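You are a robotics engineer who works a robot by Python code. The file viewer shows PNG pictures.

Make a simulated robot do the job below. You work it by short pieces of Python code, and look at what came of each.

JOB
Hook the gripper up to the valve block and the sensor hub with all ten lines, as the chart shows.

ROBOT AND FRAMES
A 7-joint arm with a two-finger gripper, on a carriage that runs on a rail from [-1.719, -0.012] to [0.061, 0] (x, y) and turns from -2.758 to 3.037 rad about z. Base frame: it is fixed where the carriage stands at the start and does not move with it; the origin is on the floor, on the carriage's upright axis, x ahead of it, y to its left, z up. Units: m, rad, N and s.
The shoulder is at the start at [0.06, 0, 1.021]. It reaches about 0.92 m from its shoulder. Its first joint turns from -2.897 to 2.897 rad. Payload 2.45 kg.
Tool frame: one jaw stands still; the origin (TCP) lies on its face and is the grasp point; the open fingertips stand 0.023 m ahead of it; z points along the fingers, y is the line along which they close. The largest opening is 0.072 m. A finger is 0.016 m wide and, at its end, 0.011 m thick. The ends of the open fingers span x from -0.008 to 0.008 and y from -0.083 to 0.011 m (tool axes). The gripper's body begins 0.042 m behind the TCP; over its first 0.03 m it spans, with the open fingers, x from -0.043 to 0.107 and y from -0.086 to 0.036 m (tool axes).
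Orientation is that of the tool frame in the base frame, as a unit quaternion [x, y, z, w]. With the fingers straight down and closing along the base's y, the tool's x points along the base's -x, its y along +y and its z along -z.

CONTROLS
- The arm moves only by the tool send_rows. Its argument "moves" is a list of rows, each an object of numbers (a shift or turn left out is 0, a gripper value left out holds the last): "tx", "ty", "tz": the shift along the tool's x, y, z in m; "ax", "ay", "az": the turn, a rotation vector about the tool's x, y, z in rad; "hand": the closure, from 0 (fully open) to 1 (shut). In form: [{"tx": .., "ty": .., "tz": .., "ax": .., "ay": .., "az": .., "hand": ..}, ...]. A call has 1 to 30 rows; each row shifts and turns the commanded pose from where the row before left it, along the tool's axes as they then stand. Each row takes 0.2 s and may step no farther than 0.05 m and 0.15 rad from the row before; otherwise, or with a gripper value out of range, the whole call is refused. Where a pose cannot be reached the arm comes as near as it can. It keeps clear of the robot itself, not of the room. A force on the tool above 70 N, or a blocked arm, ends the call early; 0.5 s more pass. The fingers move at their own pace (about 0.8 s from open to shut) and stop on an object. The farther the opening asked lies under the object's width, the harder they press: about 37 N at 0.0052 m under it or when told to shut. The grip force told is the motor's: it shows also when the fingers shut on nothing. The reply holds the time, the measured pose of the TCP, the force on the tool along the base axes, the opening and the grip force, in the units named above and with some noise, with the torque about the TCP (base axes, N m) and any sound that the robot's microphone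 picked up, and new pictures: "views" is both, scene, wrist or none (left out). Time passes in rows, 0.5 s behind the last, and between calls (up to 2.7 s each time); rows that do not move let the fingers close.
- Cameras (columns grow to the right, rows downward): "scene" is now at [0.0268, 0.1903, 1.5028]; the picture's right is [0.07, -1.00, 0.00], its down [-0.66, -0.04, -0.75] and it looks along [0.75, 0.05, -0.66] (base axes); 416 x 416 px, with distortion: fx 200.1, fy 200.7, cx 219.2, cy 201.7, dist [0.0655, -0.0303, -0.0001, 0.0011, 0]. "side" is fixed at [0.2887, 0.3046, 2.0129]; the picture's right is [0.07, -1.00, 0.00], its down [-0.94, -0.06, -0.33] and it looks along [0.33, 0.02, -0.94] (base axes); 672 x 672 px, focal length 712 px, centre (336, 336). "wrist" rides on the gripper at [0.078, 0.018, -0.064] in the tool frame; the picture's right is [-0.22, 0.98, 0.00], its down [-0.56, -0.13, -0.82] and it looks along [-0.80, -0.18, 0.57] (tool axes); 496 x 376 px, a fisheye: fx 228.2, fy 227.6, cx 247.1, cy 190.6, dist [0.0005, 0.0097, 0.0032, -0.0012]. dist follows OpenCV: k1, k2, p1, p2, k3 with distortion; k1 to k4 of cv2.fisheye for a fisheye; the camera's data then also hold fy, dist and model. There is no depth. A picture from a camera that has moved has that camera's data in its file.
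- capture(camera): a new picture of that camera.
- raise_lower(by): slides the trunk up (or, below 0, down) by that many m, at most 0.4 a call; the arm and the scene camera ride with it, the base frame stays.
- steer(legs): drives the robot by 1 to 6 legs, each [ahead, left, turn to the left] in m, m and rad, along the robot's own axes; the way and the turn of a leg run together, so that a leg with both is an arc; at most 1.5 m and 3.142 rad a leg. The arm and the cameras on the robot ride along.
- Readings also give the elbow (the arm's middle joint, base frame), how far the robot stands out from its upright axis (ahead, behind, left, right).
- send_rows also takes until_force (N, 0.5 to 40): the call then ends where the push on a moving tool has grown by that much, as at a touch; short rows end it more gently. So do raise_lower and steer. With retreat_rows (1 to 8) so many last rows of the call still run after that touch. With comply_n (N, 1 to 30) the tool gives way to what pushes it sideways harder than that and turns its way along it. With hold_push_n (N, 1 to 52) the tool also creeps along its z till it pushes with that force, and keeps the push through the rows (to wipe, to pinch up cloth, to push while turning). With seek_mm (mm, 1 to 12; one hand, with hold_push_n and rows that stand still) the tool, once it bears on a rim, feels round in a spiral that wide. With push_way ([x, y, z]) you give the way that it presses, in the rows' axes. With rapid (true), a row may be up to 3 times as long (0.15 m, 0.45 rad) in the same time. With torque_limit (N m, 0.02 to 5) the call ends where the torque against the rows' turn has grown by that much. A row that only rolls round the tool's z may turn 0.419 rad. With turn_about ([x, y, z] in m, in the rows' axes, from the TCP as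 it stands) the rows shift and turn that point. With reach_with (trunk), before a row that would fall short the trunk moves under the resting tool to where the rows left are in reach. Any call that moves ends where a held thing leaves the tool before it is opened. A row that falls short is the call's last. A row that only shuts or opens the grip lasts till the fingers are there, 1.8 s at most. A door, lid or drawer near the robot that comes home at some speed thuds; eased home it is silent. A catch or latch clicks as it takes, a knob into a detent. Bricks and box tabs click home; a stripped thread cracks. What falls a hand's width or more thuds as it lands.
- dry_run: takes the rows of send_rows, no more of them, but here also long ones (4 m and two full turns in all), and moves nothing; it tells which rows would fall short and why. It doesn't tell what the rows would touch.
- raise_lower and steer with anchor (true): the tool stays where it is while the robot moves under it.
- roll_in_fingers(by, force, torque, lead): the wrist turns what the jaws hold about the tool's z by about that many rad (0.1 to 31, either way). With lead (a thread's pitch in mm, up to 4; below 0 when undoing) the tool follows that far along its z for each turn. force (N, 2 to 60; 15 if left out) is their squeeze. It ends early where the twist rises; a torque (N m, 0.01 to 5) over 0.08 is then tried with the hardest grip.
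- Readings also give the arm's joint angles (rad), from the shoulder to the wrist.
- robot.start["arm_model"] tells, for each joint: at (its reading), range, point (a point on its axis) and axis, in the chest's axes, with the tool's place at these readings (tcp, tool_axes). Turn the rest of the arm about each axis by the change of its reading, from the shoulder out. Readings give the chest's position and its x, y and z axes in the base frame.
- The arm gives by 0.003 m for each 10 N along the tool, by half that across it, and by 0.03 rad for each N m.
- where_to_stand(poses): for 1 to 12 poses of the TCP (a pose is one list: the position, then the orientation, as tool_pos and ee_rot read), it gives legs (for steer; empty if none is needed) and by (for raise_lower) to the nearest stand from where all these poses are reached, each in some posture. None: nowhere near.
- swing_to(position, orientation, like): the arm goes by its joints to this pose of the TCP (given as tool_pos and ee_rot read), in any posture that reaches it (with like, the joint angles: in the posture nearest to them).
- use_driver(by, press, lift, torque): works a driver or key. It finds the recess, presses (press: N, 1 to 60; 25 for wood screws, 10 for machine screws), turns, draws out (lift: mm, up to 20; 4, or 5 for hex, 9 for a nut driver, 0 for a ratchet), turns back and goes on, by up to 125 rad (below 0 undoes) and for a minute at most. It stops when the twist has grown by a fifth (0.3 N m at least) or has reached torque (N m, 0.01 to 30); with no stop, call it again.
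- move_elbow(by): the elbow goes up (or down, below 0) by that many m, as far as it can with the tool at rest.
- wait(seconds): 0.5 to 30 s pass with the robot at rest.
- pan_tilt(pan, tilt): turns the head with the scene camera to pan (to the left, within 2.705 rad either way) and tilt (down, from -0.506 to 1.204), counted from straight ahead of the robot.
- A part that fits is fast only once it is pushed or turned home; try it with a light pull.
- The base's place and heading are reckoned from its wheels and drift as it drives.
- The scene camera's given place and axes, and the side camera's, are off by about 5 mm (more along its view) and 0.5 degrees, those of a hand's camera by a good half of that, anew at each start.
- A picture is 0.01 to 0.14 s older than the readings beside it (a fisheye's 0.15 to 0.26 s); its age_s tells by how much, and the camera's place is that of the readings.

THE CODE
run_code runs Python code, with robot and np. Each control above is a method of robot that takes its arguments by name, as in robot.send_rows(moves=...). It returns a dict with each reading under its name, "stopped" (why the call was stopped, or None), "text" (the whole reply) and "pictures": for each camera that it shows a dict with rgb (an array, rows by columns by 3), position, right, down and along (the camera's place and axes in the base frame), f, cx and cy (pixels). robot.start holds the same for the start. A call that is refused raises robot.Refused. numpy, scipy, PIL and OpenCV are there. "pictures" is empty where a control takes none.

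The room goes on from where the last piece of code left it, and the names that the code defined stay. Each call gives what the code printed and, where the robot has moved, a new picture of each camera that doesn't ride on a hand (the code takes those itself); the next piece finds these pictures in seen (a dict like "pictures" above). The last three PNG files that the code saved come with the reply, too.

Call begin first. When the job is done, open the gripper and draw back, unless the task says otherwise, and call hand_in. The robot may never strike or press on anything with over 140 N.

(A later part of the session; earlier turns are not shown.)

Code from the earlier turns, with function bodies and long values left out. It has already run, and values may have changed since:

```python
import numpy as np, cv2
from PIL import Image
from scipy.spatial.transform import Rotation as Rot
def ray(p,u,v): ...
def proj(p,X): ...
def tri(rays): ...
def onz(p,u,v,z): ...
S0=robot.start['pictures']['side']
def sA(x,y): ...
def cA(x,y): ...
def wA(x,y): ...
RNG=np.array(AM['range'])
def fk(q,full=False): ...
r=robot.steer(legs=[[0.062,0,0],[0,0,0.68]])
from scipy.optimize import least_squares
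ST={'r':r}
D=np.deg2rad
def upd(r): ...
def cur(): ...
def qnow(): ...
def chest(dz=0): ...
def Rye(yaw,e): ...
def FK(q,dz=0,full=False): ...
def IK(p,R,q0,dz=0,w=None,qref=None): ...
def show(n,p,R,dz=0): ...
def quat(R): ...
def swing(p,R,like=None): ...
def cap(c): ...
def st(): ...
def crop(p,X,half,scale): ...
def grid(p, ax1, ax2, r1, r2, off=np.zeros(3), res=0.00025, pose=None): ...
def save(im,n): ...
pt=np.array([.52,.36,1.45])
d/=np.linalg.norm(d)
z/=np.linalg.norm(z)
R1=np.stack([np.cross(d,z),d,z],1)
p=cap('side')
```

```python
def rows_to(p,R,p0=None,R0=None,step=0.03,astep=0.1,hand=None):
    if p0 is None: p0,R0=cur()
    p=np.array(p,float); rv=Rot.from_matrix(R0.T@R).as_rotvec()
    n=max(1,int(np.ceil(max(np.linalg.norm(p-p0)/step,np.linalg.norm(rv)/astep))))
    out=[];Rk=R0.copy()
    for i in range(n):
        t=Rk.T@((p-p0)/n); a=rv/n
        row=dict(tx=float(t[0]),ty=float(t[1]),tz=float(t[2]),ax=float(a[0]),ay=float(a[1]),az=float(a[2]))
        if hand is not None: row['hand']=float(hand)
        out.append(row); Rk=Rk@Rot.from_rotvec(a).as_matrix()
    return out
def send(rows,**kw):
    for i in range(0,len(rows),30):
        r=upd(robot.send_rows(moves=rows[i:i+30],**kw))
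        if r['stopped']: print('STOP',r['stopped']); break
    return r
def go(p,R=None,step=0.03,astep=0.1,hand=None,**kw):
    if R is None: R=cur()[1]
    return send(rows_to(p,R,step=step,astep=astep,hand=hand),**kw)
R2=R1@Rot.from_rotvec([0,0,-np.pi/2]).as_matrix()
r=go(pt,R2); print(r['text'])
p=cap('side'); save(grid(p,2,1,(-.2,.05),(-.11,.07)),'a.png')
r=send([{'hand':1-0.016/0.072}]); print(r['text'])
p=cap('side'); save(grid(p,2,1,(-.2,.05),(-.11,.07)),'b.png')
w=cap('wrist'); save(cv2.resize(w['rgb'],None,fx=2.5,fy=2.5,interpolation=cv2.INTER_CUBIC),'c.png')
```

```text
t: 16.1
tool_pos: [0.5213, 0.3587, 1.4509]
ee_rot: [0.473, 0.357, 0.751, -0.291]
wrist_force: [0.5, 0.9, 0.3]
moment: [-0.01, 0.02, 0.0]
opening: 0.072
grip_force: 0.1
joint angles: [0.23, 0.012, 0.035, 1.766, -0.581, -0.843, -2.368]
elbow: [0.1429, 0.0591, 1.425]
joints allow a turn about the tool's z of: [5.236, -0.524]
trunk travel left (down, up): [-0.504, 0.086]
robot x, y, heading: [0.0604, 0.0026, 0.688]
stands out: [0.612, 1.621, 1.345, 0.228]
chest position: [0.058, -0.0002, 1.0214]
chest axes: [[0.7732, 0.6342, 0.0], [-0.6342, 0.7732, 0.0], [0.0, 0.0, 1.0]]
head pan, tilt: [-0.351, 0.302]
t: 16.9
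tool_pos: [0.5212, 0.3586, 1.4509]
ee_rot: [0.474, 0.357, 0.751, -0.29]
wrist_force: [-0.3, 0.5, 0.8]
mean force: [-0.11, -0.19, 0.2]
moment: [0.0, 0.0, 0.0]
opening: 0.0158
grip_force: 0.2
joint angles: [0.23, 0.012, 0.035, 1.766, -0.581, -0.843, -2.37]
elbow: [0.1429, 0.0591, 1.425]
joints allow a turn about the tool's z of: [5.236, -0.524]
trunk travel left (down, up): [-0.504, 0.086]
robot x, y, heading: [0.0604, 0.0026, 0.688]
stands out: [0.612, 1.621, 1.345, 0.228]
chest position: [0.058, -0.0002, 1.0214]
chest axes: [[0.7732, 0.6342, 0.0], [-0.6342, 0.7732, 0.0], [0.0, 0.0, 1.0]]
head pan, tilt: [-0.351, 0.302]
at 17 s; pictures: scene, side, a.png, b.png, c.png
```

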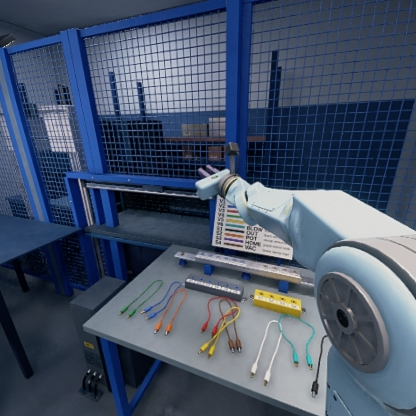

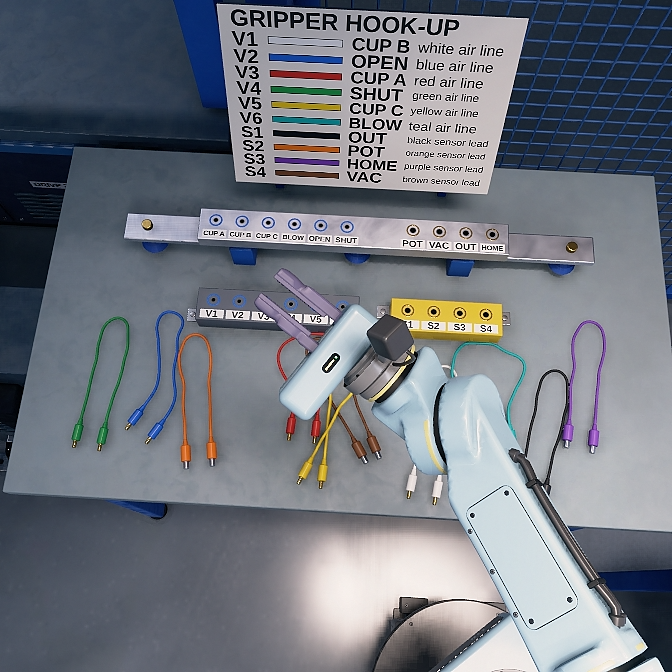

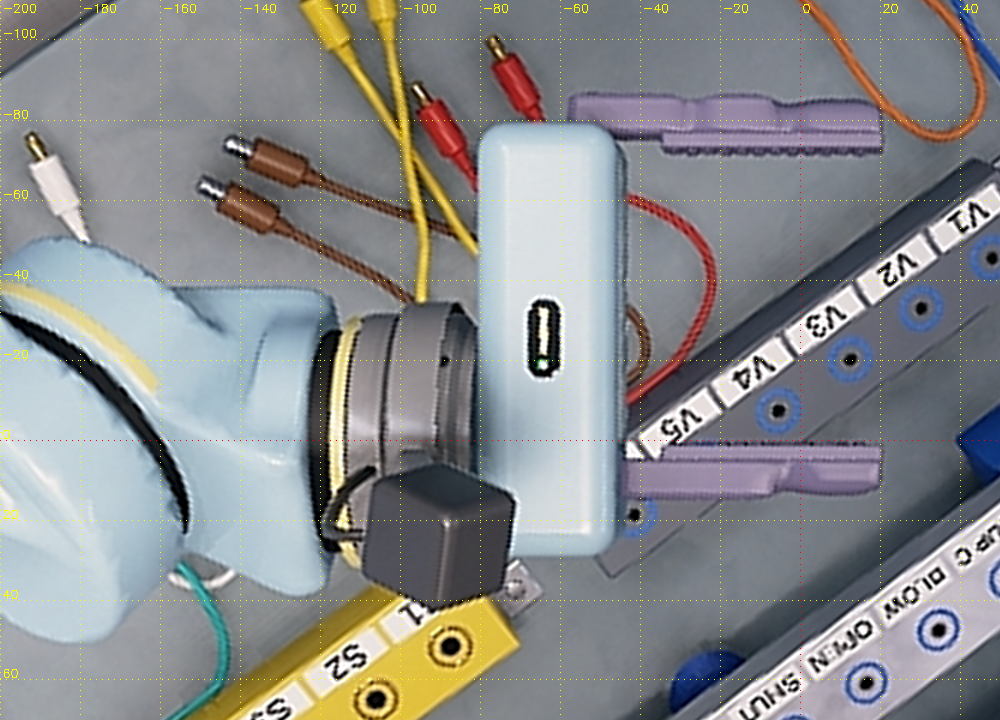

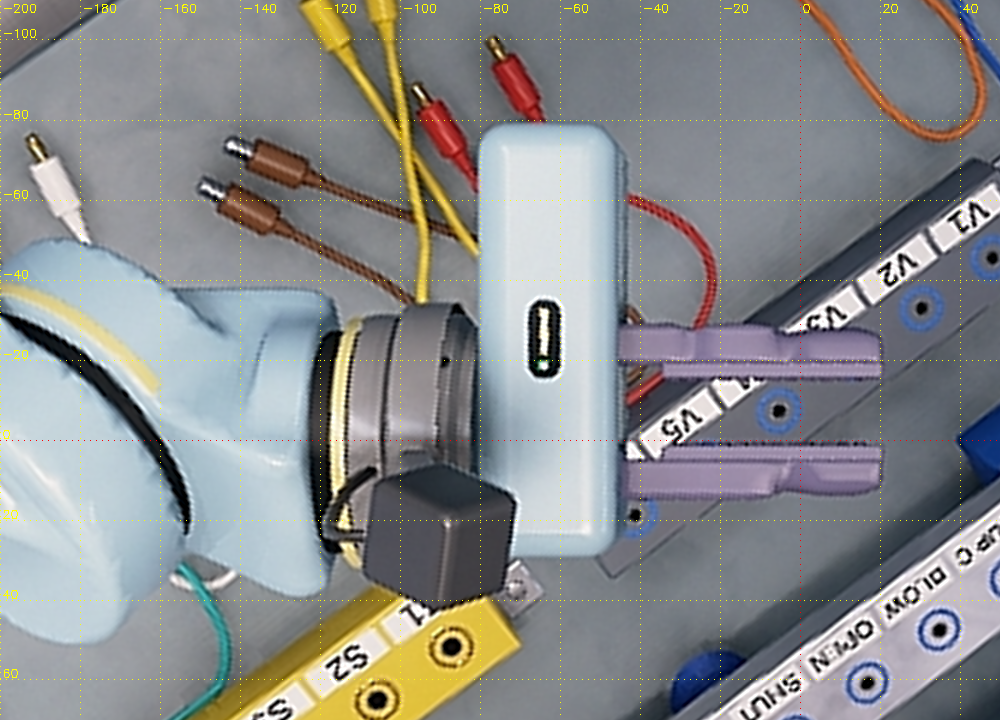

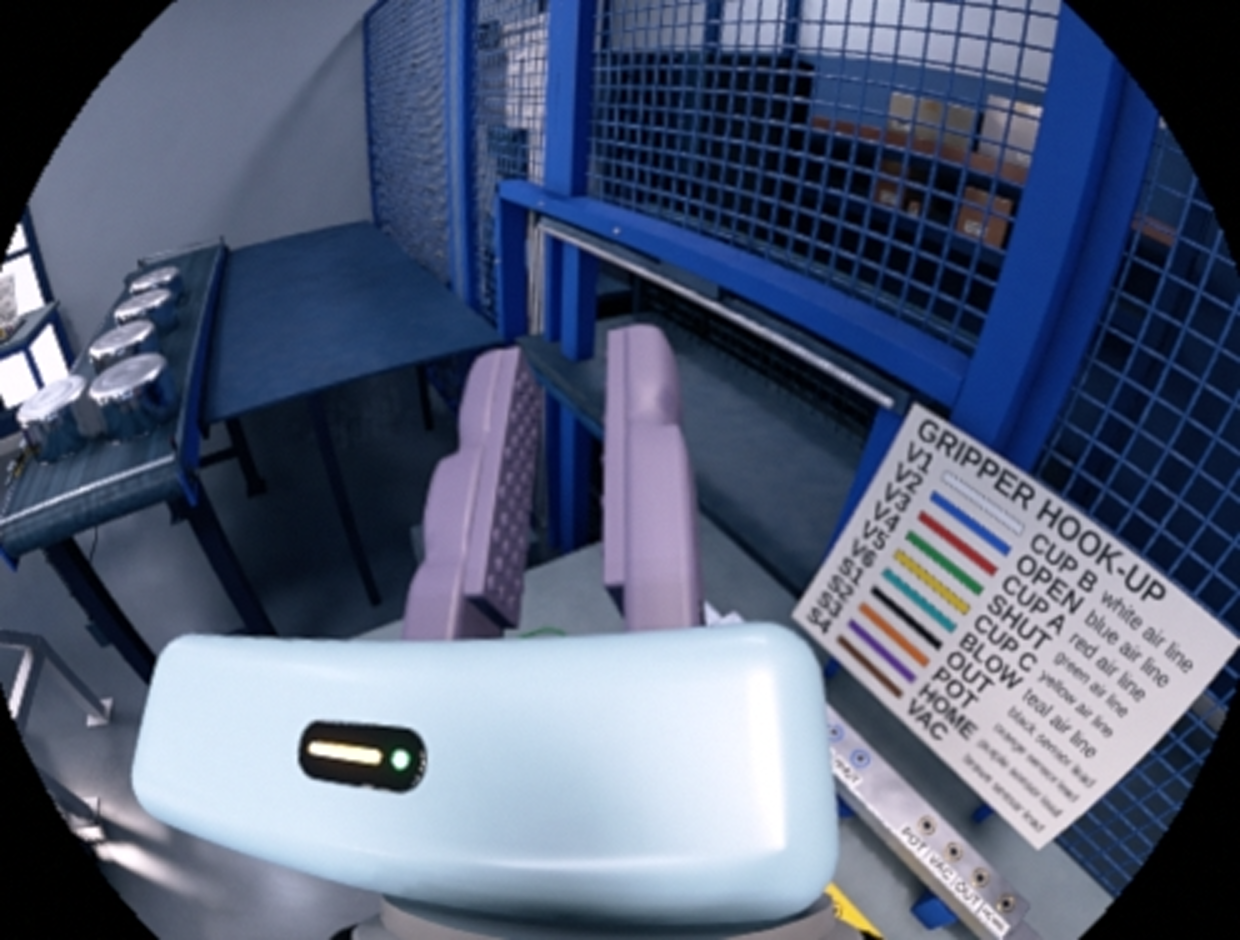

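```python
def sh():
    c,Rc=chest(); return c+Rc@np.array([.06,0,0])
def radial(p):
    d=np.array(p)-sh(); return np.rad2deg(np.arctan2(d[1],d[0]))
def plan(p,R,seeds=None,dz=0,verbose=False):
    h=np.arctan2(chest()[1][1,0],chest()[1][0,0]); q1=h-D(radial(p))
    if seeds is None: seeds=[[q1,.9,0,1.3,a,b,c] for a,b,c in [(-2.5,-1.,.5),(-1.5,-.6,-1.5),(-1.5,.6,-1.6),(-.5,1,-2.5)]]
    best=None
    for s in seeds:
        q,ep,er=IK(np.array(p),R,s,dz)
        m=np.min(np.minimum(q-RNG[:,0],RNG[:,1]-q))
        c=ep*1e3+er*100+abs(q[2])+max(0,.3-m)*5
        if verbose: print(q.round(2),round(ep,4),round(er,3),round(c,2))
        if best is None or c<best[0]-.05: best=(c,q,ep,er)
    return best[1],best[2],best[3]
VIEWS=[]
def wview():
    robot.wait(seconds=0.5); w=cap('wrist'); w=dict(w); w['pose']=cur(); return w
robot.pan_tilt(pan=-0.3,tilt=0.7)
send([{'hand':0}])
p=[.62,.30,1.15]; R=Rye(radial(p)+15,45); q,ep,er=plan(p,R,verbose=True)
swing(p,R,q); st()
w=wview(); VIEWS.append(w); save(cv2.resize(w['rgb'],None,fx=2.5,fy=2.5,interpolation=cv2.INTER_CUBIC),'a.png')
print(w['position'],cur()[0]+cur()[1]@[.078,.018,-.064])
```

```text
[ 0.3   0.29  0.01  1.78 -2.38 -0.45 -0.74] 0.0 0.0 0.01
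[ 0.26  0.29 -0.03  1.78 -2.35 -0.46 -0.76] 0.0 0.0 0.03
[ 0.27  0.29 -0.03  1.78 -2.35 -0.46 -0.76] 0.0 0.0 0.03
[ 1.07  0.47  1.08  1.78 -0.76  0.45 -3.  ] 0.0 0.0 2.58
pos [0.6203, 0.3, 1.1508] q [0.255, 0.29, -0.042, 1.775, -2.346, -0.468, -0.761] F [-0.4, -0.3, 0.1] open 0.0718 0.0 chest 1.0213 None
[0.6398 0.2956 1.2504] [0.6401 0.2936 1.2512]
at 23 s; pictures: scene, side, a.png
```

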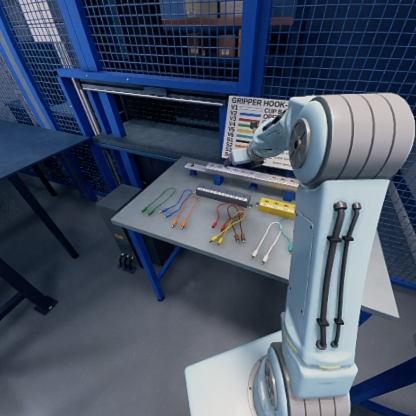

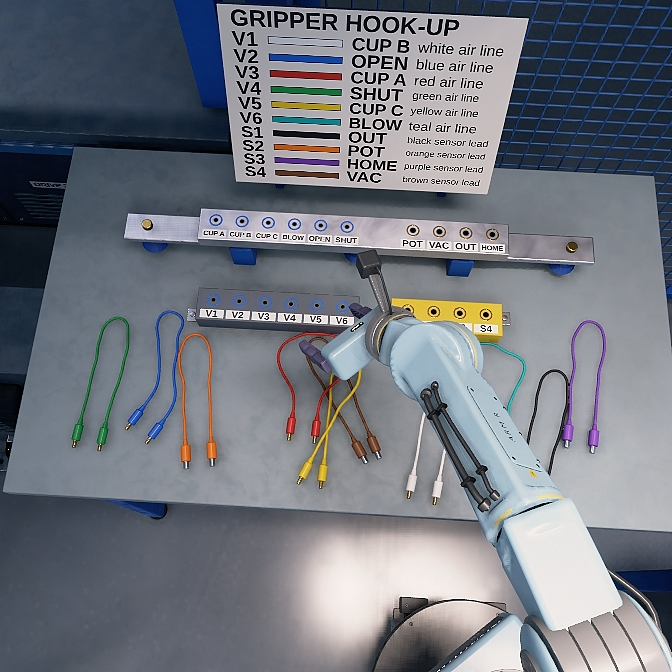

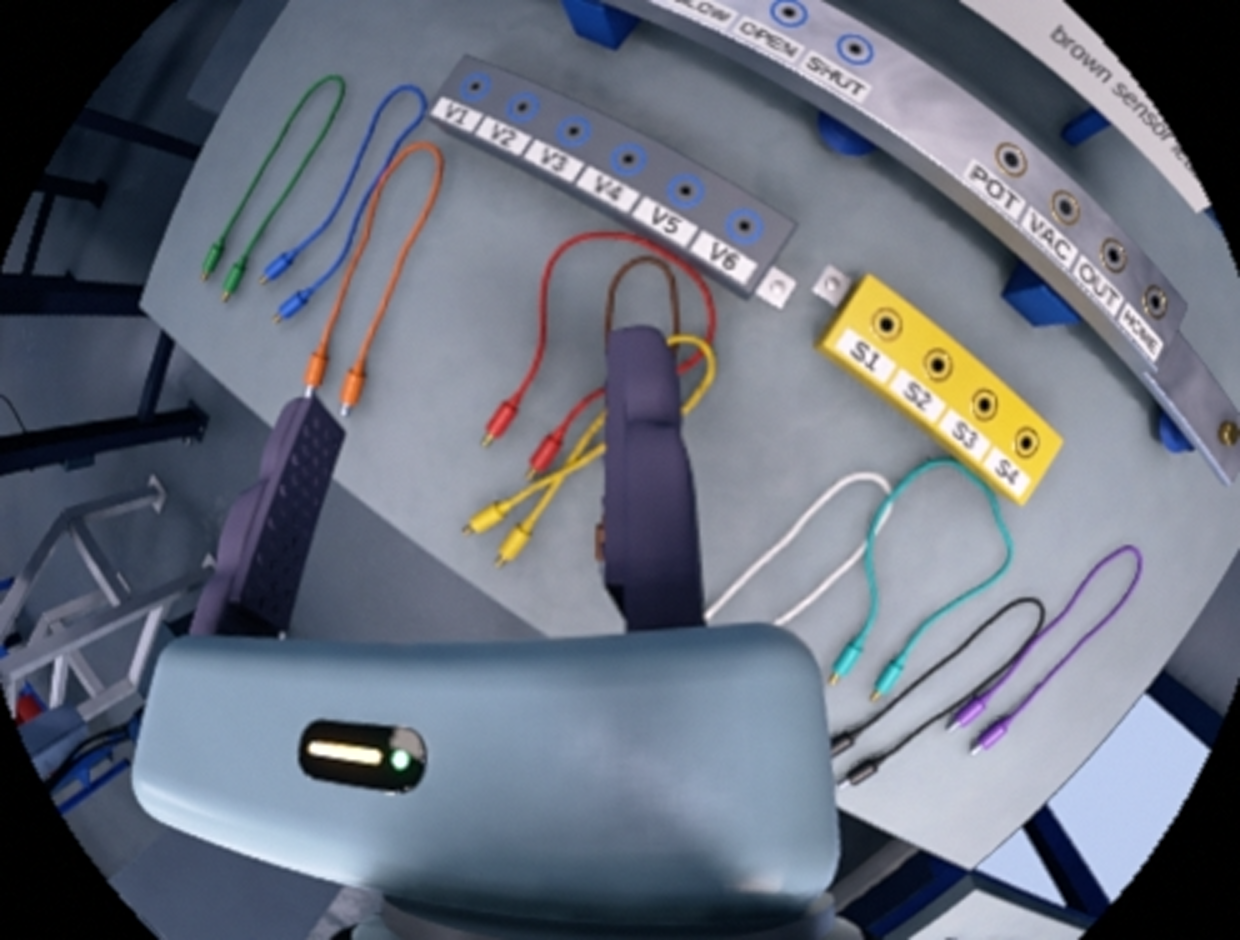

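```python
print(robot.dry_run(moves=rows_to([.80,.36,1.04],Rye(42,25)))['text'])
for p,yaw,e in [([.80,.36,1.04],42,25),([.80,.49,1.04],46,22),([.72,.48,1.04],55,30),([.72,.36,1.0],45,30),([.72,.2,1.0],35,30),([.72,.09,1.0],25,30),([.81,.09,1.04],22,25),([.81,.2,1.04],32,25)]:
    r=go(p,Rye(yaw,e)); st()
    if r['stopped']: break
    w=wview(); VIEWS.append(w)
ims=[v['rgb'] for v in VIEWS[1:]]
while len(ims)%3: ims.append(ims[0]*0)
save(np.vstack([np.hstack(ims[i:i+3]) for i in range(0,len(ims),3)]),'a.png')
```

```text
every row is in reach
pos [0.7997, 0.3586, 1.0419] q [0.768, 0.972, 0.836, 1.358, -2.309, 0.133, -1.59] F [-0.3, 1.0, 0.7] open 0.0718 0.1 chest 1.0213 None
pos [0.8008, 0.4891, 1.0378] q [0.422, 1.051, 0.592, 1.044, -2.143, 0.01, -1.548] F [-0.3, 0.5, -0.2] open 0.0718 0.1 chest 1.0212 None
pos [0.7193, 0.4819, 1.0392] q [0.438, 0.864, 0.531, 1.342, -2.105, -0.113, -1.496] F [0.0, 0.1, -0.4] open 0.0718 0.0 chest 1.0212 None
pos [0.7192, 0.3585, 1.0002] q [0.908, 0.99, 1.037, 1.674, -2.477, 0.349, -1.634] F [0.9, 1.1, -0.4] open 0.0718 0.2 chest 1.0213 None
pos [0.7205, 0.1997, 1.001] q [1.26, 0.965, 1.133, 1.878, -2.616, 0.407, -1.56] F [-0.1, 0.3, 0.2] open 0.0718 0.0 chest 1.0212 None
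pos [0.7193, 0.0901, 1.0013] q [1.485, 0.981, 1.189, 1.95, -2.635, 0.469, -1.599] F [0.8, 0.3, -0.8] open 0.0718 0.1 chest 1.0217 None
pos [0.811, 0.0906, 1.0387] q [1.323, 0.99, 1.084, 1.613, -2.503, 0.316, -1.618] F [0.4, -0.1, 0.6] open 0.0718 0.1 chest 1.0217 None
pos [0.8113, 0.1997, 1.0399] q [1.126, 0.984, 1.028, 1.539, -2.435, 0.239, -1.63] F [0.6, -0.3, 0.9] open 0.0718 0.0 chest 1.0217 None
at 39 s; pictures: scene, side, a.png
```

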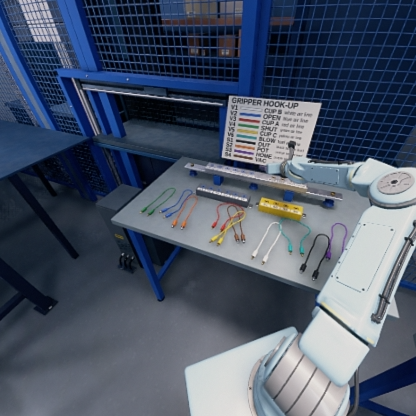

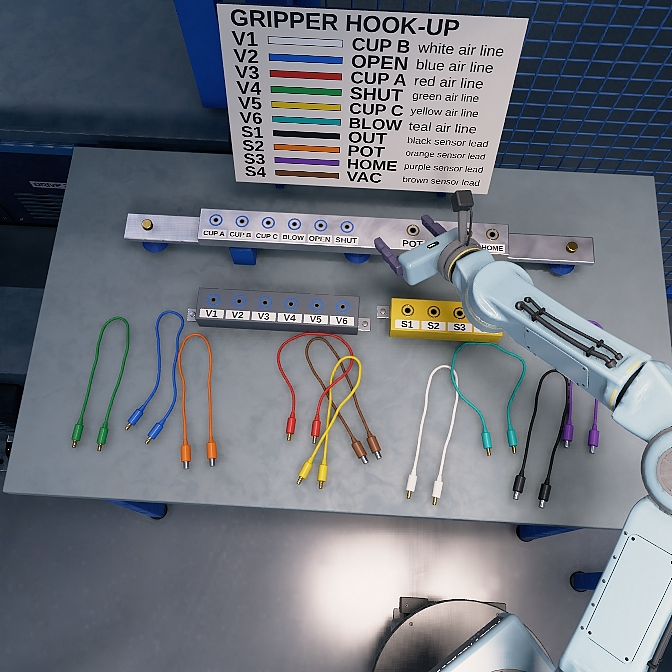

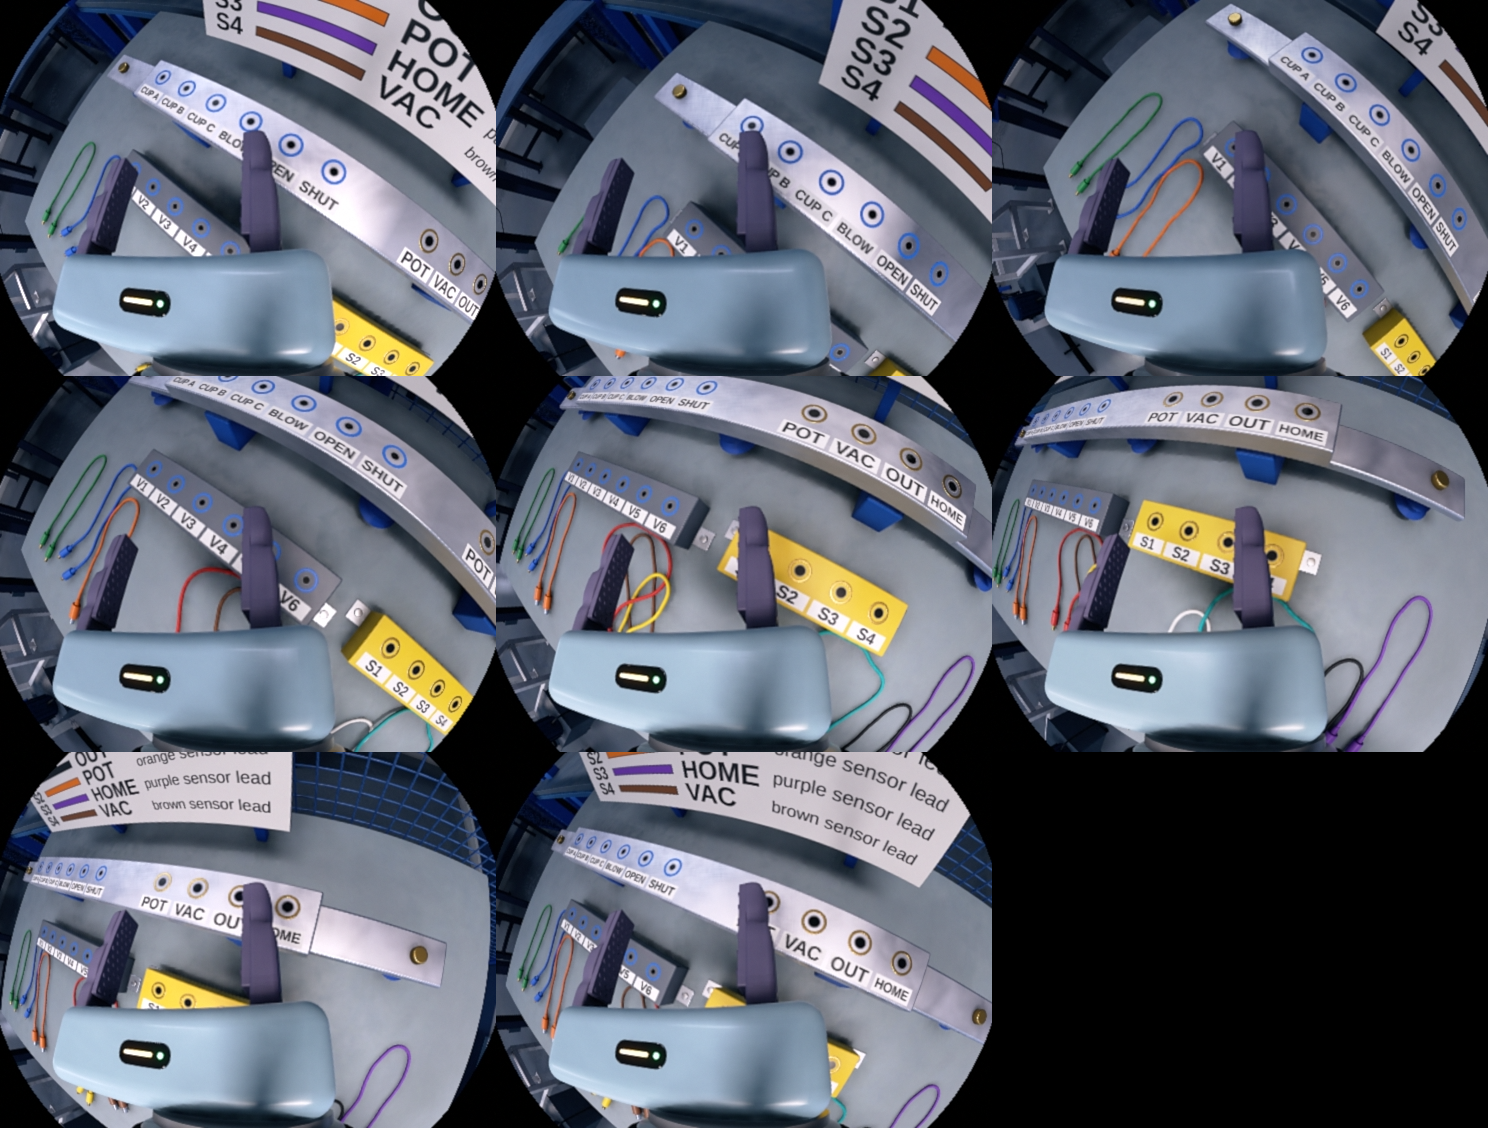

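```python
for p,yaw,e in [([.80,.15,1.06],0,55),([.78,.30,1.08],10,65),([.76,.42,1.05],15,45),([.74,.44,1.0],10,25),([.70,.30,1.0],0,15),([.74,.28,1.10],70,50)]:
    rows=rows_to(p,Rye(yaw,e)); t=robot.dry_run(moves=rows)['text']
    if 'every row' not in t: print(p,t); continue
    r=send(rows); st()
    if r['stopped']: break
    w=wview(); VIEWS.append(w)
ims=[v['rgb'] for v in VIEWS[9:]]
while len(ims)%3: ims.append(ims[0]*0)
save(np.vstack([np.hstack(ims[i:i+3]) for i in range(0,len(ims),3)]),'a.png')
def camR(p): return np.stack([p['right'],p['down'],p['along']],1)
for v in VIEWS:
    t,R=v['pose']; print(R.T@(v['position']-t),Rot.from_matrix(R.T@camR(v)).as_rotvec())
```

```text
pos [0.7993, 0.1496, 1.0617] q [0.103, 0.801, -0.75, 1.299, -2.231, -0.752, -0.093] F [0.4, -0.1, 0.4] open 0.0718 0.0 chest 1.021 None
pos [0.7793, 0.3, 1.0795] q [0.007, 0.904, -0.721, 0.949, -2.229, -1.19, 0.25] F [0.4, 0.0, 0.3] open 0.0718 0.0 chest 1.021 None
pos [0.7585, 0.4199, 1.0509] q [-0.257, 0.927, -0.773, 1.157, -2.306, -0.581, 0.058] F [0.7, 0.6, -0.2] open 0.0718 0.0 chest 1.0197 None
pos [0.74, 0.4403, 0.9976] q [-0.346, 0.955, -0.66, 1.424, -2.37, 0.176, -0.194] F [0.7, 0.2, 0.2] open 0.0718 0.0 chest 1.0197 None
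pos [0.7003, 0.3009, 1.0029] q [-0.309, 0.806, -0.625, 1.878, -2.695, 0.709, -0.126] F [-0.6, 0.1, -0.3] open 0.0718 0.1 chest 1.0206 None
pos [0.7394, 0.2803, 1.0989] q [0.682, 0.726, 0.408, 1.206, -2.489, -1.0, -0.897] F [0.4, -0.5, -0.1] open 0.0718 0.0 chest 1.0207 None
[ 0.0783  0.0163 -0.0626] [-0.6859 -0.8481  1.64  ]
[ 0.0769  0.0176 -0.0618] [-0.6827 -0.849   1.6354]
[ 0.0772  0.0159 -0.0643] [-0.6821 -0.8523  1.6343]
[ 0.0776  0.0185 -0.0646] [-0.6835 -0.8509  1.6356]
[ 0.0801  0.0169 -0.0648] [-0.6846 -0.852   1.6354]
[ 0.079   0.0153 -0.0639] [-0.6807 -0.85    1.6348]
[ 0.0768  0.0176 -0.0632] [-0.6821 -0.8526  1.6354]
[ 0.078   0.0176 -0.0644] [-0.6789 -0.8504  1.6347]
[ 0.0797  0.0163 -0.0635] [-0.679  -0.8507  1.6351]
[ 0.0788  0.0162 -0.0648] [-0.6786 -0.8511  1.6356]
[ 0.078   0.0166 -0.0641] [-0.6825 -0.8524  1.6336]
[ 0.0775  0.0166 -0.0624] [-0.6836 -0.8545  1.6361]
[ 0.0787  0.0167 -0.064 ] [-0.6841 -0.8517  1.6345]
[ 0.0766  0.016  -0.0652] [-0.6822 -0.851   1.6354]
[ 0.0792  0.0164 -0.0647] [-0.6838 -0.8482  1.6368]
at 55 s; pictures: scene, side, a.png
```

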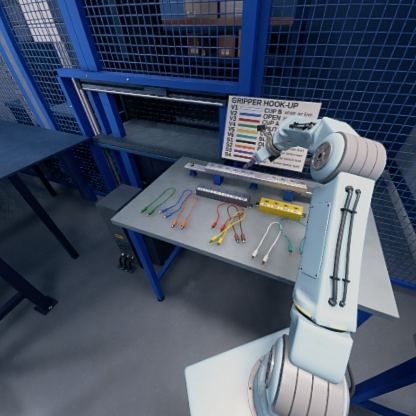

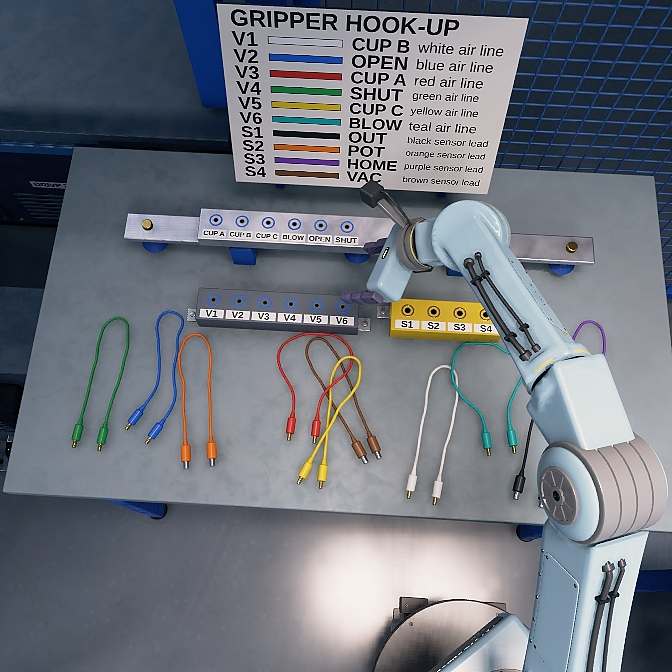

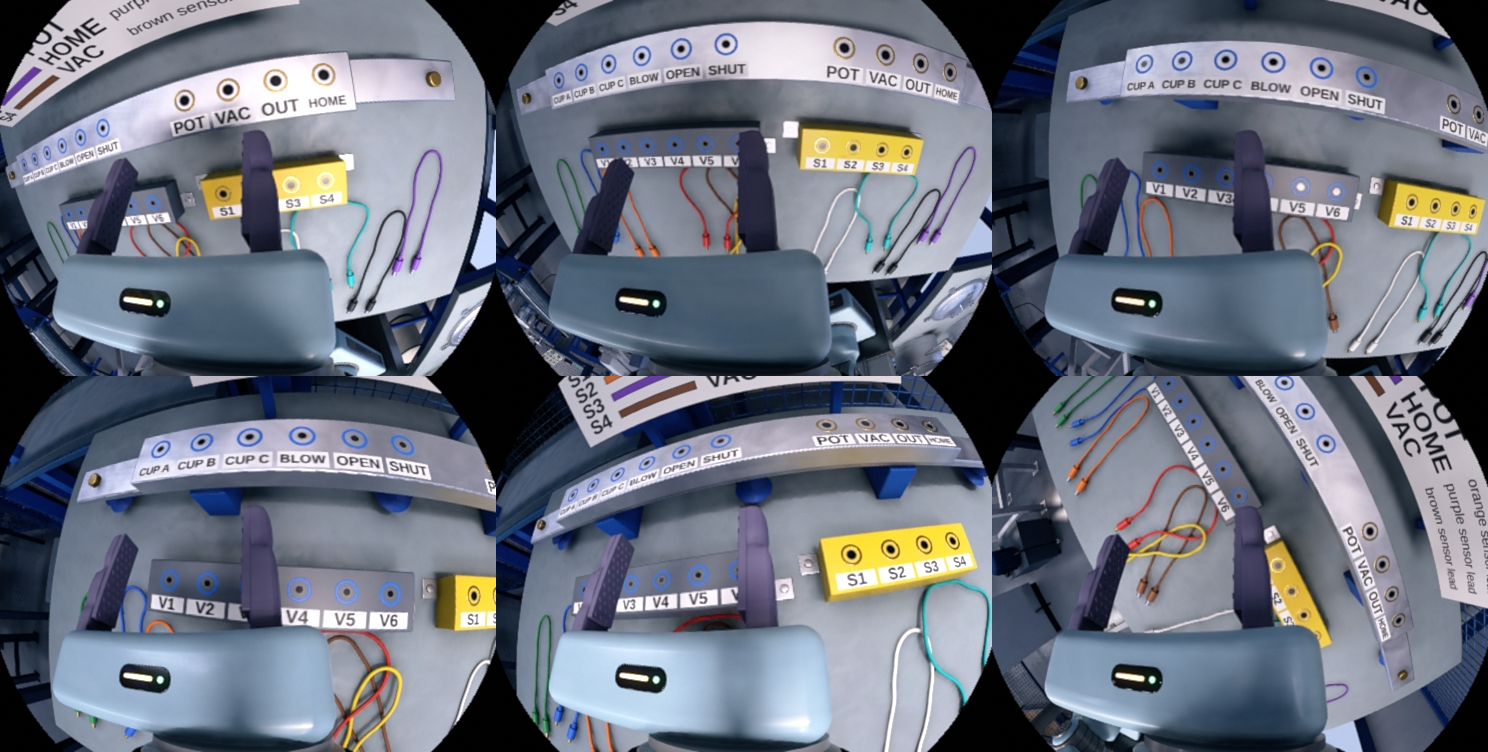

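```python
NAMES=['V1','V2','V3','V4','V5','V6','S1','S2','S3','S4','CUPA','CUPB','CUPC','BLOW','OPEN','SHUT','POT','VAC','OUT','HOME']
SK={}
for i in range(6): SK[NAMES[i]]=np.array([.733,.540-.044*i,.893]); SK[NAMES[10+i]]=np.array([.852,.530-.044*i,.953])
for i in range(4): SK[NAMES[6+i]]=np.array([.733,.211-.044*i,.893]); SK[NAMES[16+i]]=np.array([.852,.211-.044*i,.953])
def ortho(p,c,half,res,half2=None):
    # top view: up=+x, left=+y
    h2=half if half2 is None else half2
    a=np.arange(-half,half+res/2,res); b=np.arange(-h2,h2+res/2,res); B,A=np.meshgrid(b,a)
    X=np.stack([c[0]-A,c[1]-B,np.full_like(A,c[2])],-1)
    uv=proj(p,X.reshape(-1,3)).reshape(A.shape+(2,)).astype(np.float32)
    return cv2.remap(p['rgb'],uv[...,0],uv[...,1],cv2.INTER_CUBIC),X
tiles=[]
for v in VIEWS+[S0]:
    tiles.append(np.hstack([ortho(v,SK[n],.02,.0005)[0] for n in NAMES]))
save(np.vstack(tiles),'a.png')
```

```text
at 55 s; pictures: a.png
```

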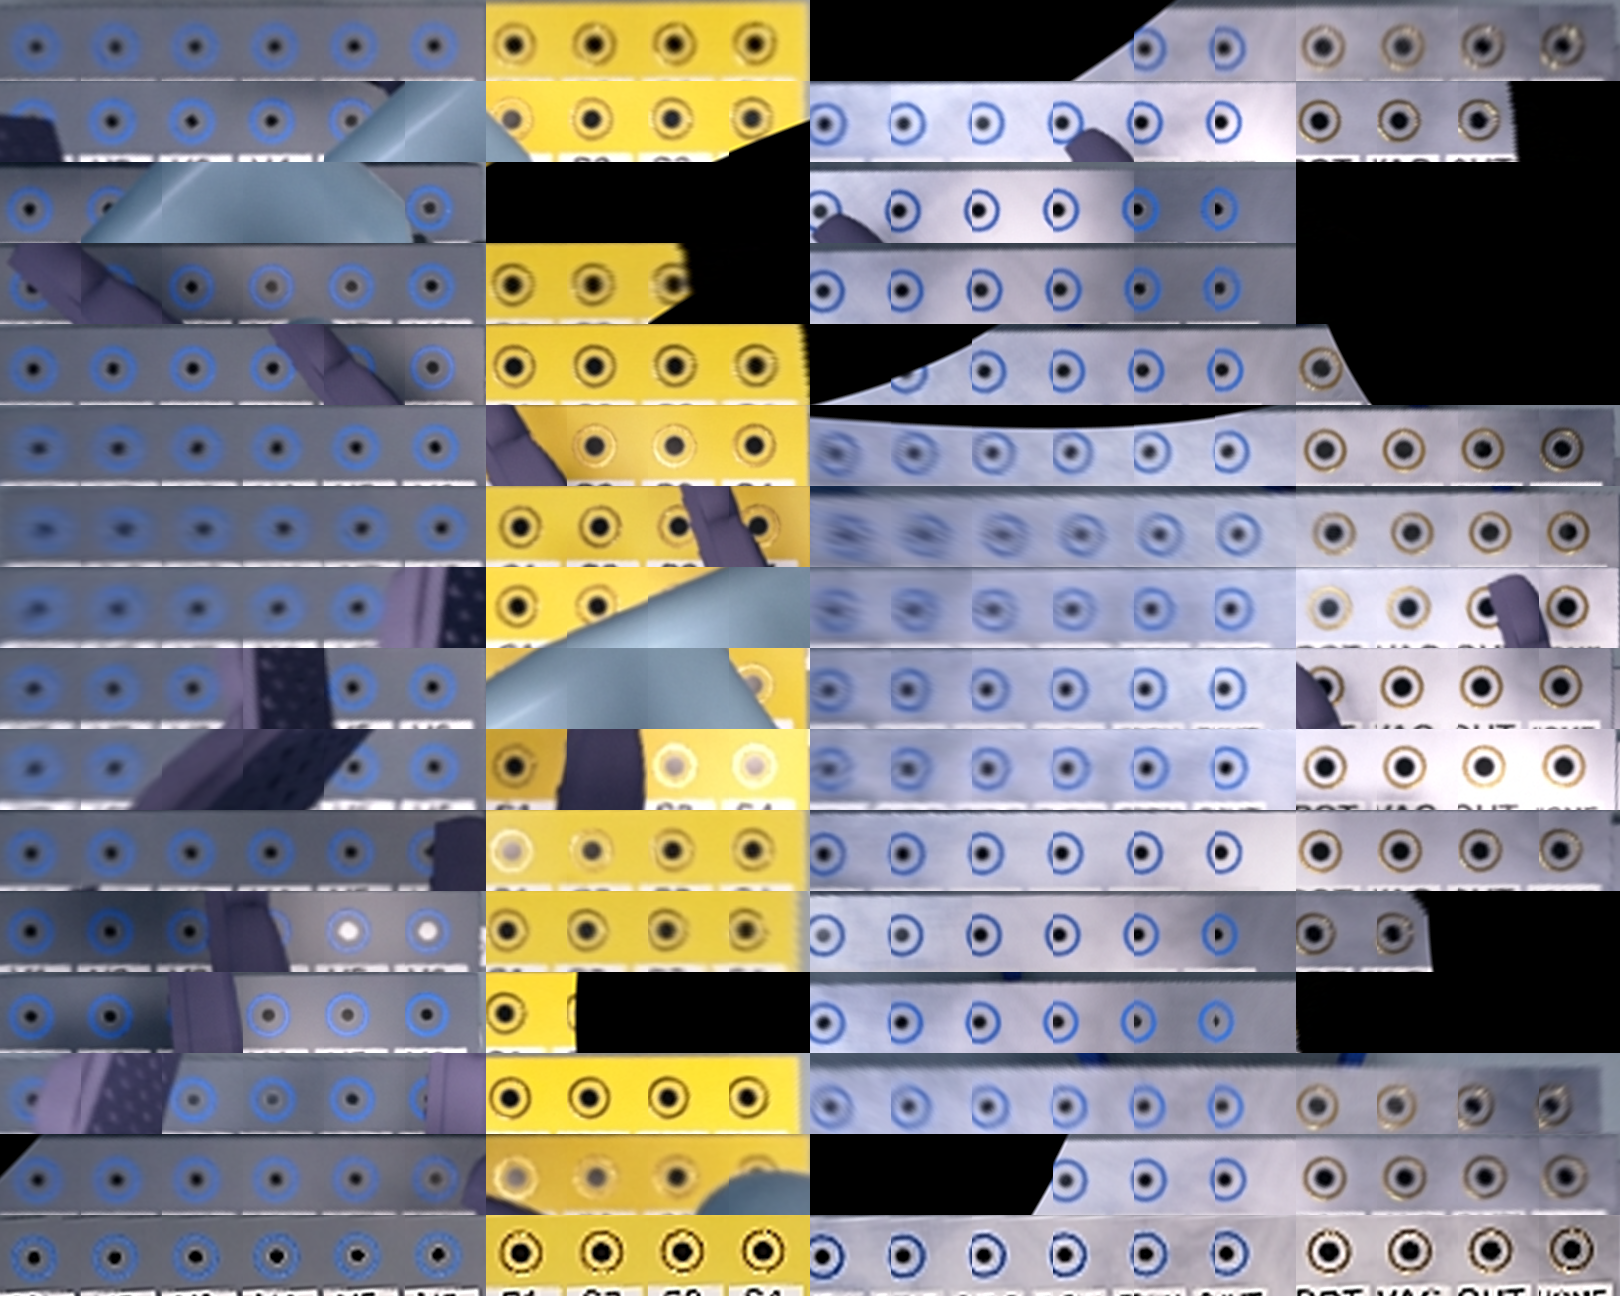

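```python
from scipy import ndimage as ndi
for n in NAMES[:10]: SK[n]+= [-.002,.005,0]
for n in NAMES[10:16]: SK[n]+=[-.002,.014,0]
for n in NAMES[16:]: SK[n]+=[-.001,.007,0]
gm=np.zeros((376,496),np.uint8)
for poly in ([(50,250),(335,246),(338,376),(50,376)],[(238,127),(278,127),(286,255),(238,255)],[(112,154),(142,168),(118,256),(72,256)]):
    cv2.fillPoly(gm,[np.array(poly,np.int32)],1)
def hole(p,c,rad,search=.006,mask=None):
    res=.00025; im,X=ortho(p,c,.016,res); g=im.astype(float).mean(2)
    if (g<2).mean()>.01: return None
    s=rad/res/1.414
    dog=ndi.gaussian_filter(g,s*1.25)-ndi.gaussian_filter(g,s*.8)
    n=g.shape[0]; yy,xx=np.mgrid[:n,:n]; dog2=np.where(np.hypot(yy-n//2,xx-n//2)<search/res,dog,-1e9)
    i,j=np.unravel_index(dog2.argmax(),g.shape)
    if dog[i,j]<4 or np.hypot(i-n//2,j-n//2)>search/res-2: return None
    di=.5*(dog[i-1,j]-dog[i+1,j])/(dog[i-1,j]-2*dog[i,j]+dog[i+1,j]); dj=.5*(dog[i,j-1]-dog[i,j+1])/(dog[i,j-1]-2*dog[i,j]+dog[i,j+1])
    Y=X[i,j]-np.array([di*res,dj*res,0])
    if mask is not None:
        a=np.linspace(0,6.28,12); uv=np.round(proj(p,Y+.007*np.stack([np.cos(a),np.sin(a),0*a],1))).astype(int)
        if (uv<0).any() or (uv[:,0]>495).any() or (uv[:,1]>375).any() or mask[uv[:,1],uv[:,0]].any(): return None
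    return proj(p,Y)[0]
def hrad(n): return .0045 if (n[0]=='S' and n!='SHUT') or n in('POT','VAC','OUT','HOME') else .003
OBS=[]
for k,v in enumerate(VIEWS):
    for n in NAMES:
        if np.linalg.norm(SK[n]-v['position'])>.4: continue
        u=hole(v,SK[n],hrad(n),mask=gm)
        if u is not None: OBS.append((k,n,u))
print(len(OBS))
MT=np.mean([v['pose'][1].T@(v['position']-v['pose'][0]) for v in VIEWS],0)
MR=Rot.from_matrix([v['pose'][1].T@camR(v) for v in VIEWS]).mean().as_matrix()
def withpose(p,t,R):
    q=dict(p); q['position']=t; q['right'],q['down'],q['along']=R.T; return q
def corr(v,x,mode):
    if mode=='cam': t,R=np.array(v['position']),camR(v)
    else: t,R=v['pose'][0]+v['pose'][1]@MT,v['pose'][1]@MR
    return withpose(v,t+R@x[:3],R@Rot.from_rotvec(x[3:6]).as_matrix())
def BA(mode):
    def f(x):
        cams=[corr(v,x,mode) for v in VIEWS]; S=x[6:].reshape(-1,3)
        return np.concatenate([proj(cams[k],S[NAMES.index(n)])[0]-u for k,n,u in OBS])
    s=least_squares(f,np.r_[np.zeros(6),np.array([SK[n] for n in NAMES]).ravel()],loss='soft_l1',f_scale=.5)
    e=s.fun.reshape(-1,2); print(mode,'rms',np.sqrt((e**2).mean()),'med',np.median(np.abs(e)),s.x[:6]); return s
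sa=BA('cam'); sb=BA('tool')
print(np.c_[sa.x[6:].reshape(-1,3),sb.x[6:].reshape(-1,3)])
```

```text
158
cam rms 0.5489242598129827 med 0.30402843556838377 [ 0.0009  0.     -0.0008  0.0058  0.0011 -0.0036]
tool rms 0.5064434926783492 med 0.3080270987746161 [ 0.0017  0.0012 -0.0011  0.0037  0.0016 -0.0013]
[[0.7321 0.5446 0.8924 0.7314 0.5451 0.8894]
 [0.7326 0.5016 0.8912 0.7316 0.5012 0.8892]
 [0.733  0.4577 0.8915 0.7318 0.4573 0.889 ]
 [0.7331 0.4142 0.8906 0.7319 0.4134 0.8897]
 [0.7332 0.3703 0.8904 0.7324 0.3693 0.8897]
 [0.7337 0.3264 0.8906 0.7326 0.3249 0.889 ]
 [0.7342 0.2161 0.8899 0.733  0.215  0.8907]
 [0.7345 0.1723 0.8901 0.7332 0.1709 0.8908]
 [0.7346 0.1286 0.8909 0.7332 0.1268 0.8909]
 [0.7349 0.0849 0.8918 0.7334 0.0822 0.8904]
 [0.8519 0.5458 0.9509 0.8516 0.546  0.9495]
 [0.8519 0.5024 0.9505 0.8517 0.5017 0.9496]
 [0.8524 0.4587 0.9502 0.852  0.4577 0.9493]
 [0.8526 0.4148 0.9505 0.8523 0.4134 0.9492]
 [0.853  0.3709 0.9507 0.8522 0.3692 0.9497]
 [0.8531 0.3268 0.951  0.8524 0.325  0.9497]
 [0.8544 0.2172 0.9501 0.8527 0.2148 0.9505]
 [0.8547 0.1732 0.95   0.8526 0.1711 0.9511]
 [0.8551 0.129  0.9499 0.8527 0.1273 0.9515]
 [0.8553 0.0847 0.9497 0.853  0.0833 0.9512]]
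at 55 s; pictures: none, as the robot has not moved
```

```python
def model(m):
    x0,y0,z0,yaw,dx,dz,gap,dy2,gap2,pitch=m
    L={}
    for i in range(6): L[NAMES[i]]=(0,-pitch*i,0); L[NAMES[10+i]]=(dx,dy2-pitch*i,dz)
    for i in range(4): L[NAMES[6+i]]=(0,-gap-pitch*i,0); L[NAMES[16+i]]=(dx,dy2-gap2-pitch*i,dz)
    Rz=Rot.from_rotvec([0,0,yaw]).as_matrix()
    return {n:np.array([x0,y0,z0])+Rz@np.array(L[n]) for n in NAMES}
def BA2(mode,sp=.001,sr=.003):
    nv=len(VIEWS)
    def f(x):
        S=model(x[6:16]); dv=x[16:].reshape(-1,6)
        cams=[corr(v,x[:6]+dv[k],mode) for k,v in enumerate(VIEWS)]
        e=[]
        for k in range(nv):
            o=[(n,u) for kk,n,u in OBS if kk==k]
            if o: e.append((proj(cams[k],np.array([S[n] for n,u in o]))-np.array([u for n,u in o])).ravel()/.15)
        return np.concatenate(e+[(dv/np.array([sp]*3+[sr]*3)).ravel(),x[:3]/.003,x[3:6]/.006])
    s=least_squares(f,np.r_[np.zeros(6),.732,.545,.89,.004,.12,.06,.33,0,.33,.044,np.zeros(6*nv)],loss='soft_l1',f_scale=2,x_scale=.001)
    e=s.fun[:2*len(OBS)]*.15; print(mode,'rms',np.sqrt((e**2).mean()),'med',np.median(abs(e)),'cost',s.cost); print(s.x[:6]); print(s.x[6:16].round(5)); 
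    dv=s.x[16:].reshape(-1,6); print('dv rms',np.sqrt((dv**2).mean(0))*1e3)
    return s
sa=BA2('cam'); sb=BA2('tool')
for k,v in enumerate(VIEWS):
    c=corr(v,sb.x[:6]+sb.x[16+6*k:22+6*k],'tool')
    print(k,(c['position']-corr(v,sb.x[:6],'tool')['position'])*1e3,(c['position']-corr(v,sb.x[:6],'cam')['position'])*1e3)
```

```text
cam rms 0.10443102327741852 med 0.031740257315846065 cost 63.03558236939457
[ 0.0014 -0.0003  0.      0.0041 -0.0002 -0.0036]
[ 0.7321  0.5463  0.8894  0.0063  0.1198  0.0599  0.3299 -0.0002  0.3299  0.044 ]
dv rms [0.4859 0.6248 0.6322 0.9691 0.7707 0.9299]
tool rms 0.10461916954572172 med 0.03209994332827648 cost 65.77178350310658
[ 0.002   0.0004 -0.0011  0.0026 -0.001  -0.0031]
[ 0.7314  0.5455  0.8902  0.006   0.12    0.0597  0.3301 -0.0002  0.3301  0.044 ]
dv rms [0.4881 0.3185 0.86   1.3816 1.0027 1.7668]
0 [ 0.2454 -0.1737  0.0756] [-0.2085 -1.1113  0.8707]
1 [ 0.4351  0.4508 -2.1273] [-1.1293  0.2153 -0.0774]
2 [ 0.0553  0.1687 -0.7201] [ 1.1259  0.144  -0.0079]
3 [-0.093  -0.9751  0.1389] [-1.0949  0.7721  0.22  ]
4 [-0.264   0.3569  0.8021] [-0.5267  0.4306 -1.3363]
5 [-0.6132  1.1721  0.3478] [-0.1865 -0.1717 -0.3856]
6 [ 0.2676 -0.0011 -0.8177] [-0.0327  0.8091  0.7056]
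7 [ 0.4695 -0.61   -0.0382] [ 0.6042  0.3728 -0.145 ]
8 [-0.1025 -0.1319  1.0845] [-0.7551 -0.9786 -0.1414]
9 [-0.2368 -0.1866 -0.1099] [-0.2549 -0.7136 -1.2189]
10 [ 0.3286 -0.3431 -0.6135] [ 0.5481 -0.373  -0.6939]
11 [-0.5468  0.1864 -0.1569] [-1.0845 -0.0436  1.3358]
12 [-0.0977 -0.1675  1.4684] [-0.184  -0.2165  0.9642]
13 [-0.1434  0.3204 -0.4576] [ 1.5381 -0.4315  0.7085]
14 [0.1609 0.1743 0.8672] [ 0.339  -0.1518 -0.3942]
at 55 s; pictures: none, as the robot has not moved
```

```python
XC=sa.x[:6].copy(); XT=sb.x[:6].copy()
SK=model([.7316,.5458,.8900,.0061,.12,.06,.33,0,.33,.044])
def wcam(v):
    a=corr(v,XC,'cam'); b=corr(v,XT,'tool')
    R=Rot.from_matrix([camR(a),camR(b)]).mean(weights=[.7,.3]).as_matrix()
    return withpose(v,(a['position']+b['position'])/2,R)
PV=[]
for p,yaw,e in [([.58,.33,.97],35,35),([.50,.33,.93],35,35),([.47,.14,.93],25,40),([.52,.02,.95],15,40)]:
    rows=rows_to(p,Rye(yaw,e)); t=robot.dry_run(moves=rows)['text']
    if 'every row' not in t: print(p,t); continue
    r=send(rows); st(); print(r['elbow'])
    if r['stopped']: break
    PV.append(wview())
ims=[cv2.resize(v['rgb'],None,fx=2,fy=2,interpolation=cv2.INTER_CUBIC) for v in PV]
while len(ims)%2: ims.append(ims[0]*0)
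save(np.vstack([np.hstack(ims[i:i+2]) for i in range(0,len(ims),2)]),'a.png')
```

```text
pos [0.5789, 0.3298, 0.9702] q [0.911, 0.81, 1.033, 2.176, -2.738, 0.822, -1.274] F [-1.3, -0.6, 0.0] open 0.0718 0.0 chest 1.0208 None
[0.4125, -0.0, 1.2886]
[0.5, 0.33, 0.93] would fall short: row 3 (row 3: joint 5 at its end (1 is at the shoulder); short by 0.019 m and 0.0 rad; another posture of the arm reaches the last pose; with reach_with the robot looks for a place from which the rows are in reach)
[0.47, 0.14, 0.93] would fall short: row 6, 7, 8 (row 6: joint 4, 5 at its end (1 is at the shoulder); short by 0.013 m and 0.017 rad; the last pose is in reach with the trunk moved by -0.15 m; with reach_with the robot looks for a place from which the rows are in reach)
pos [0.5221, 0.0191, 0.951] q [1.868, 0.923, 1.328, 2.56, -2.787, 0.855, -1.531] F [-0.2, -0.3, -0.1] open 0.0718 0.0 chest 1.0211 None
[0.2638, -0.2542, 1.2549]
at 60 s; pictures: scene, side, a.png
```

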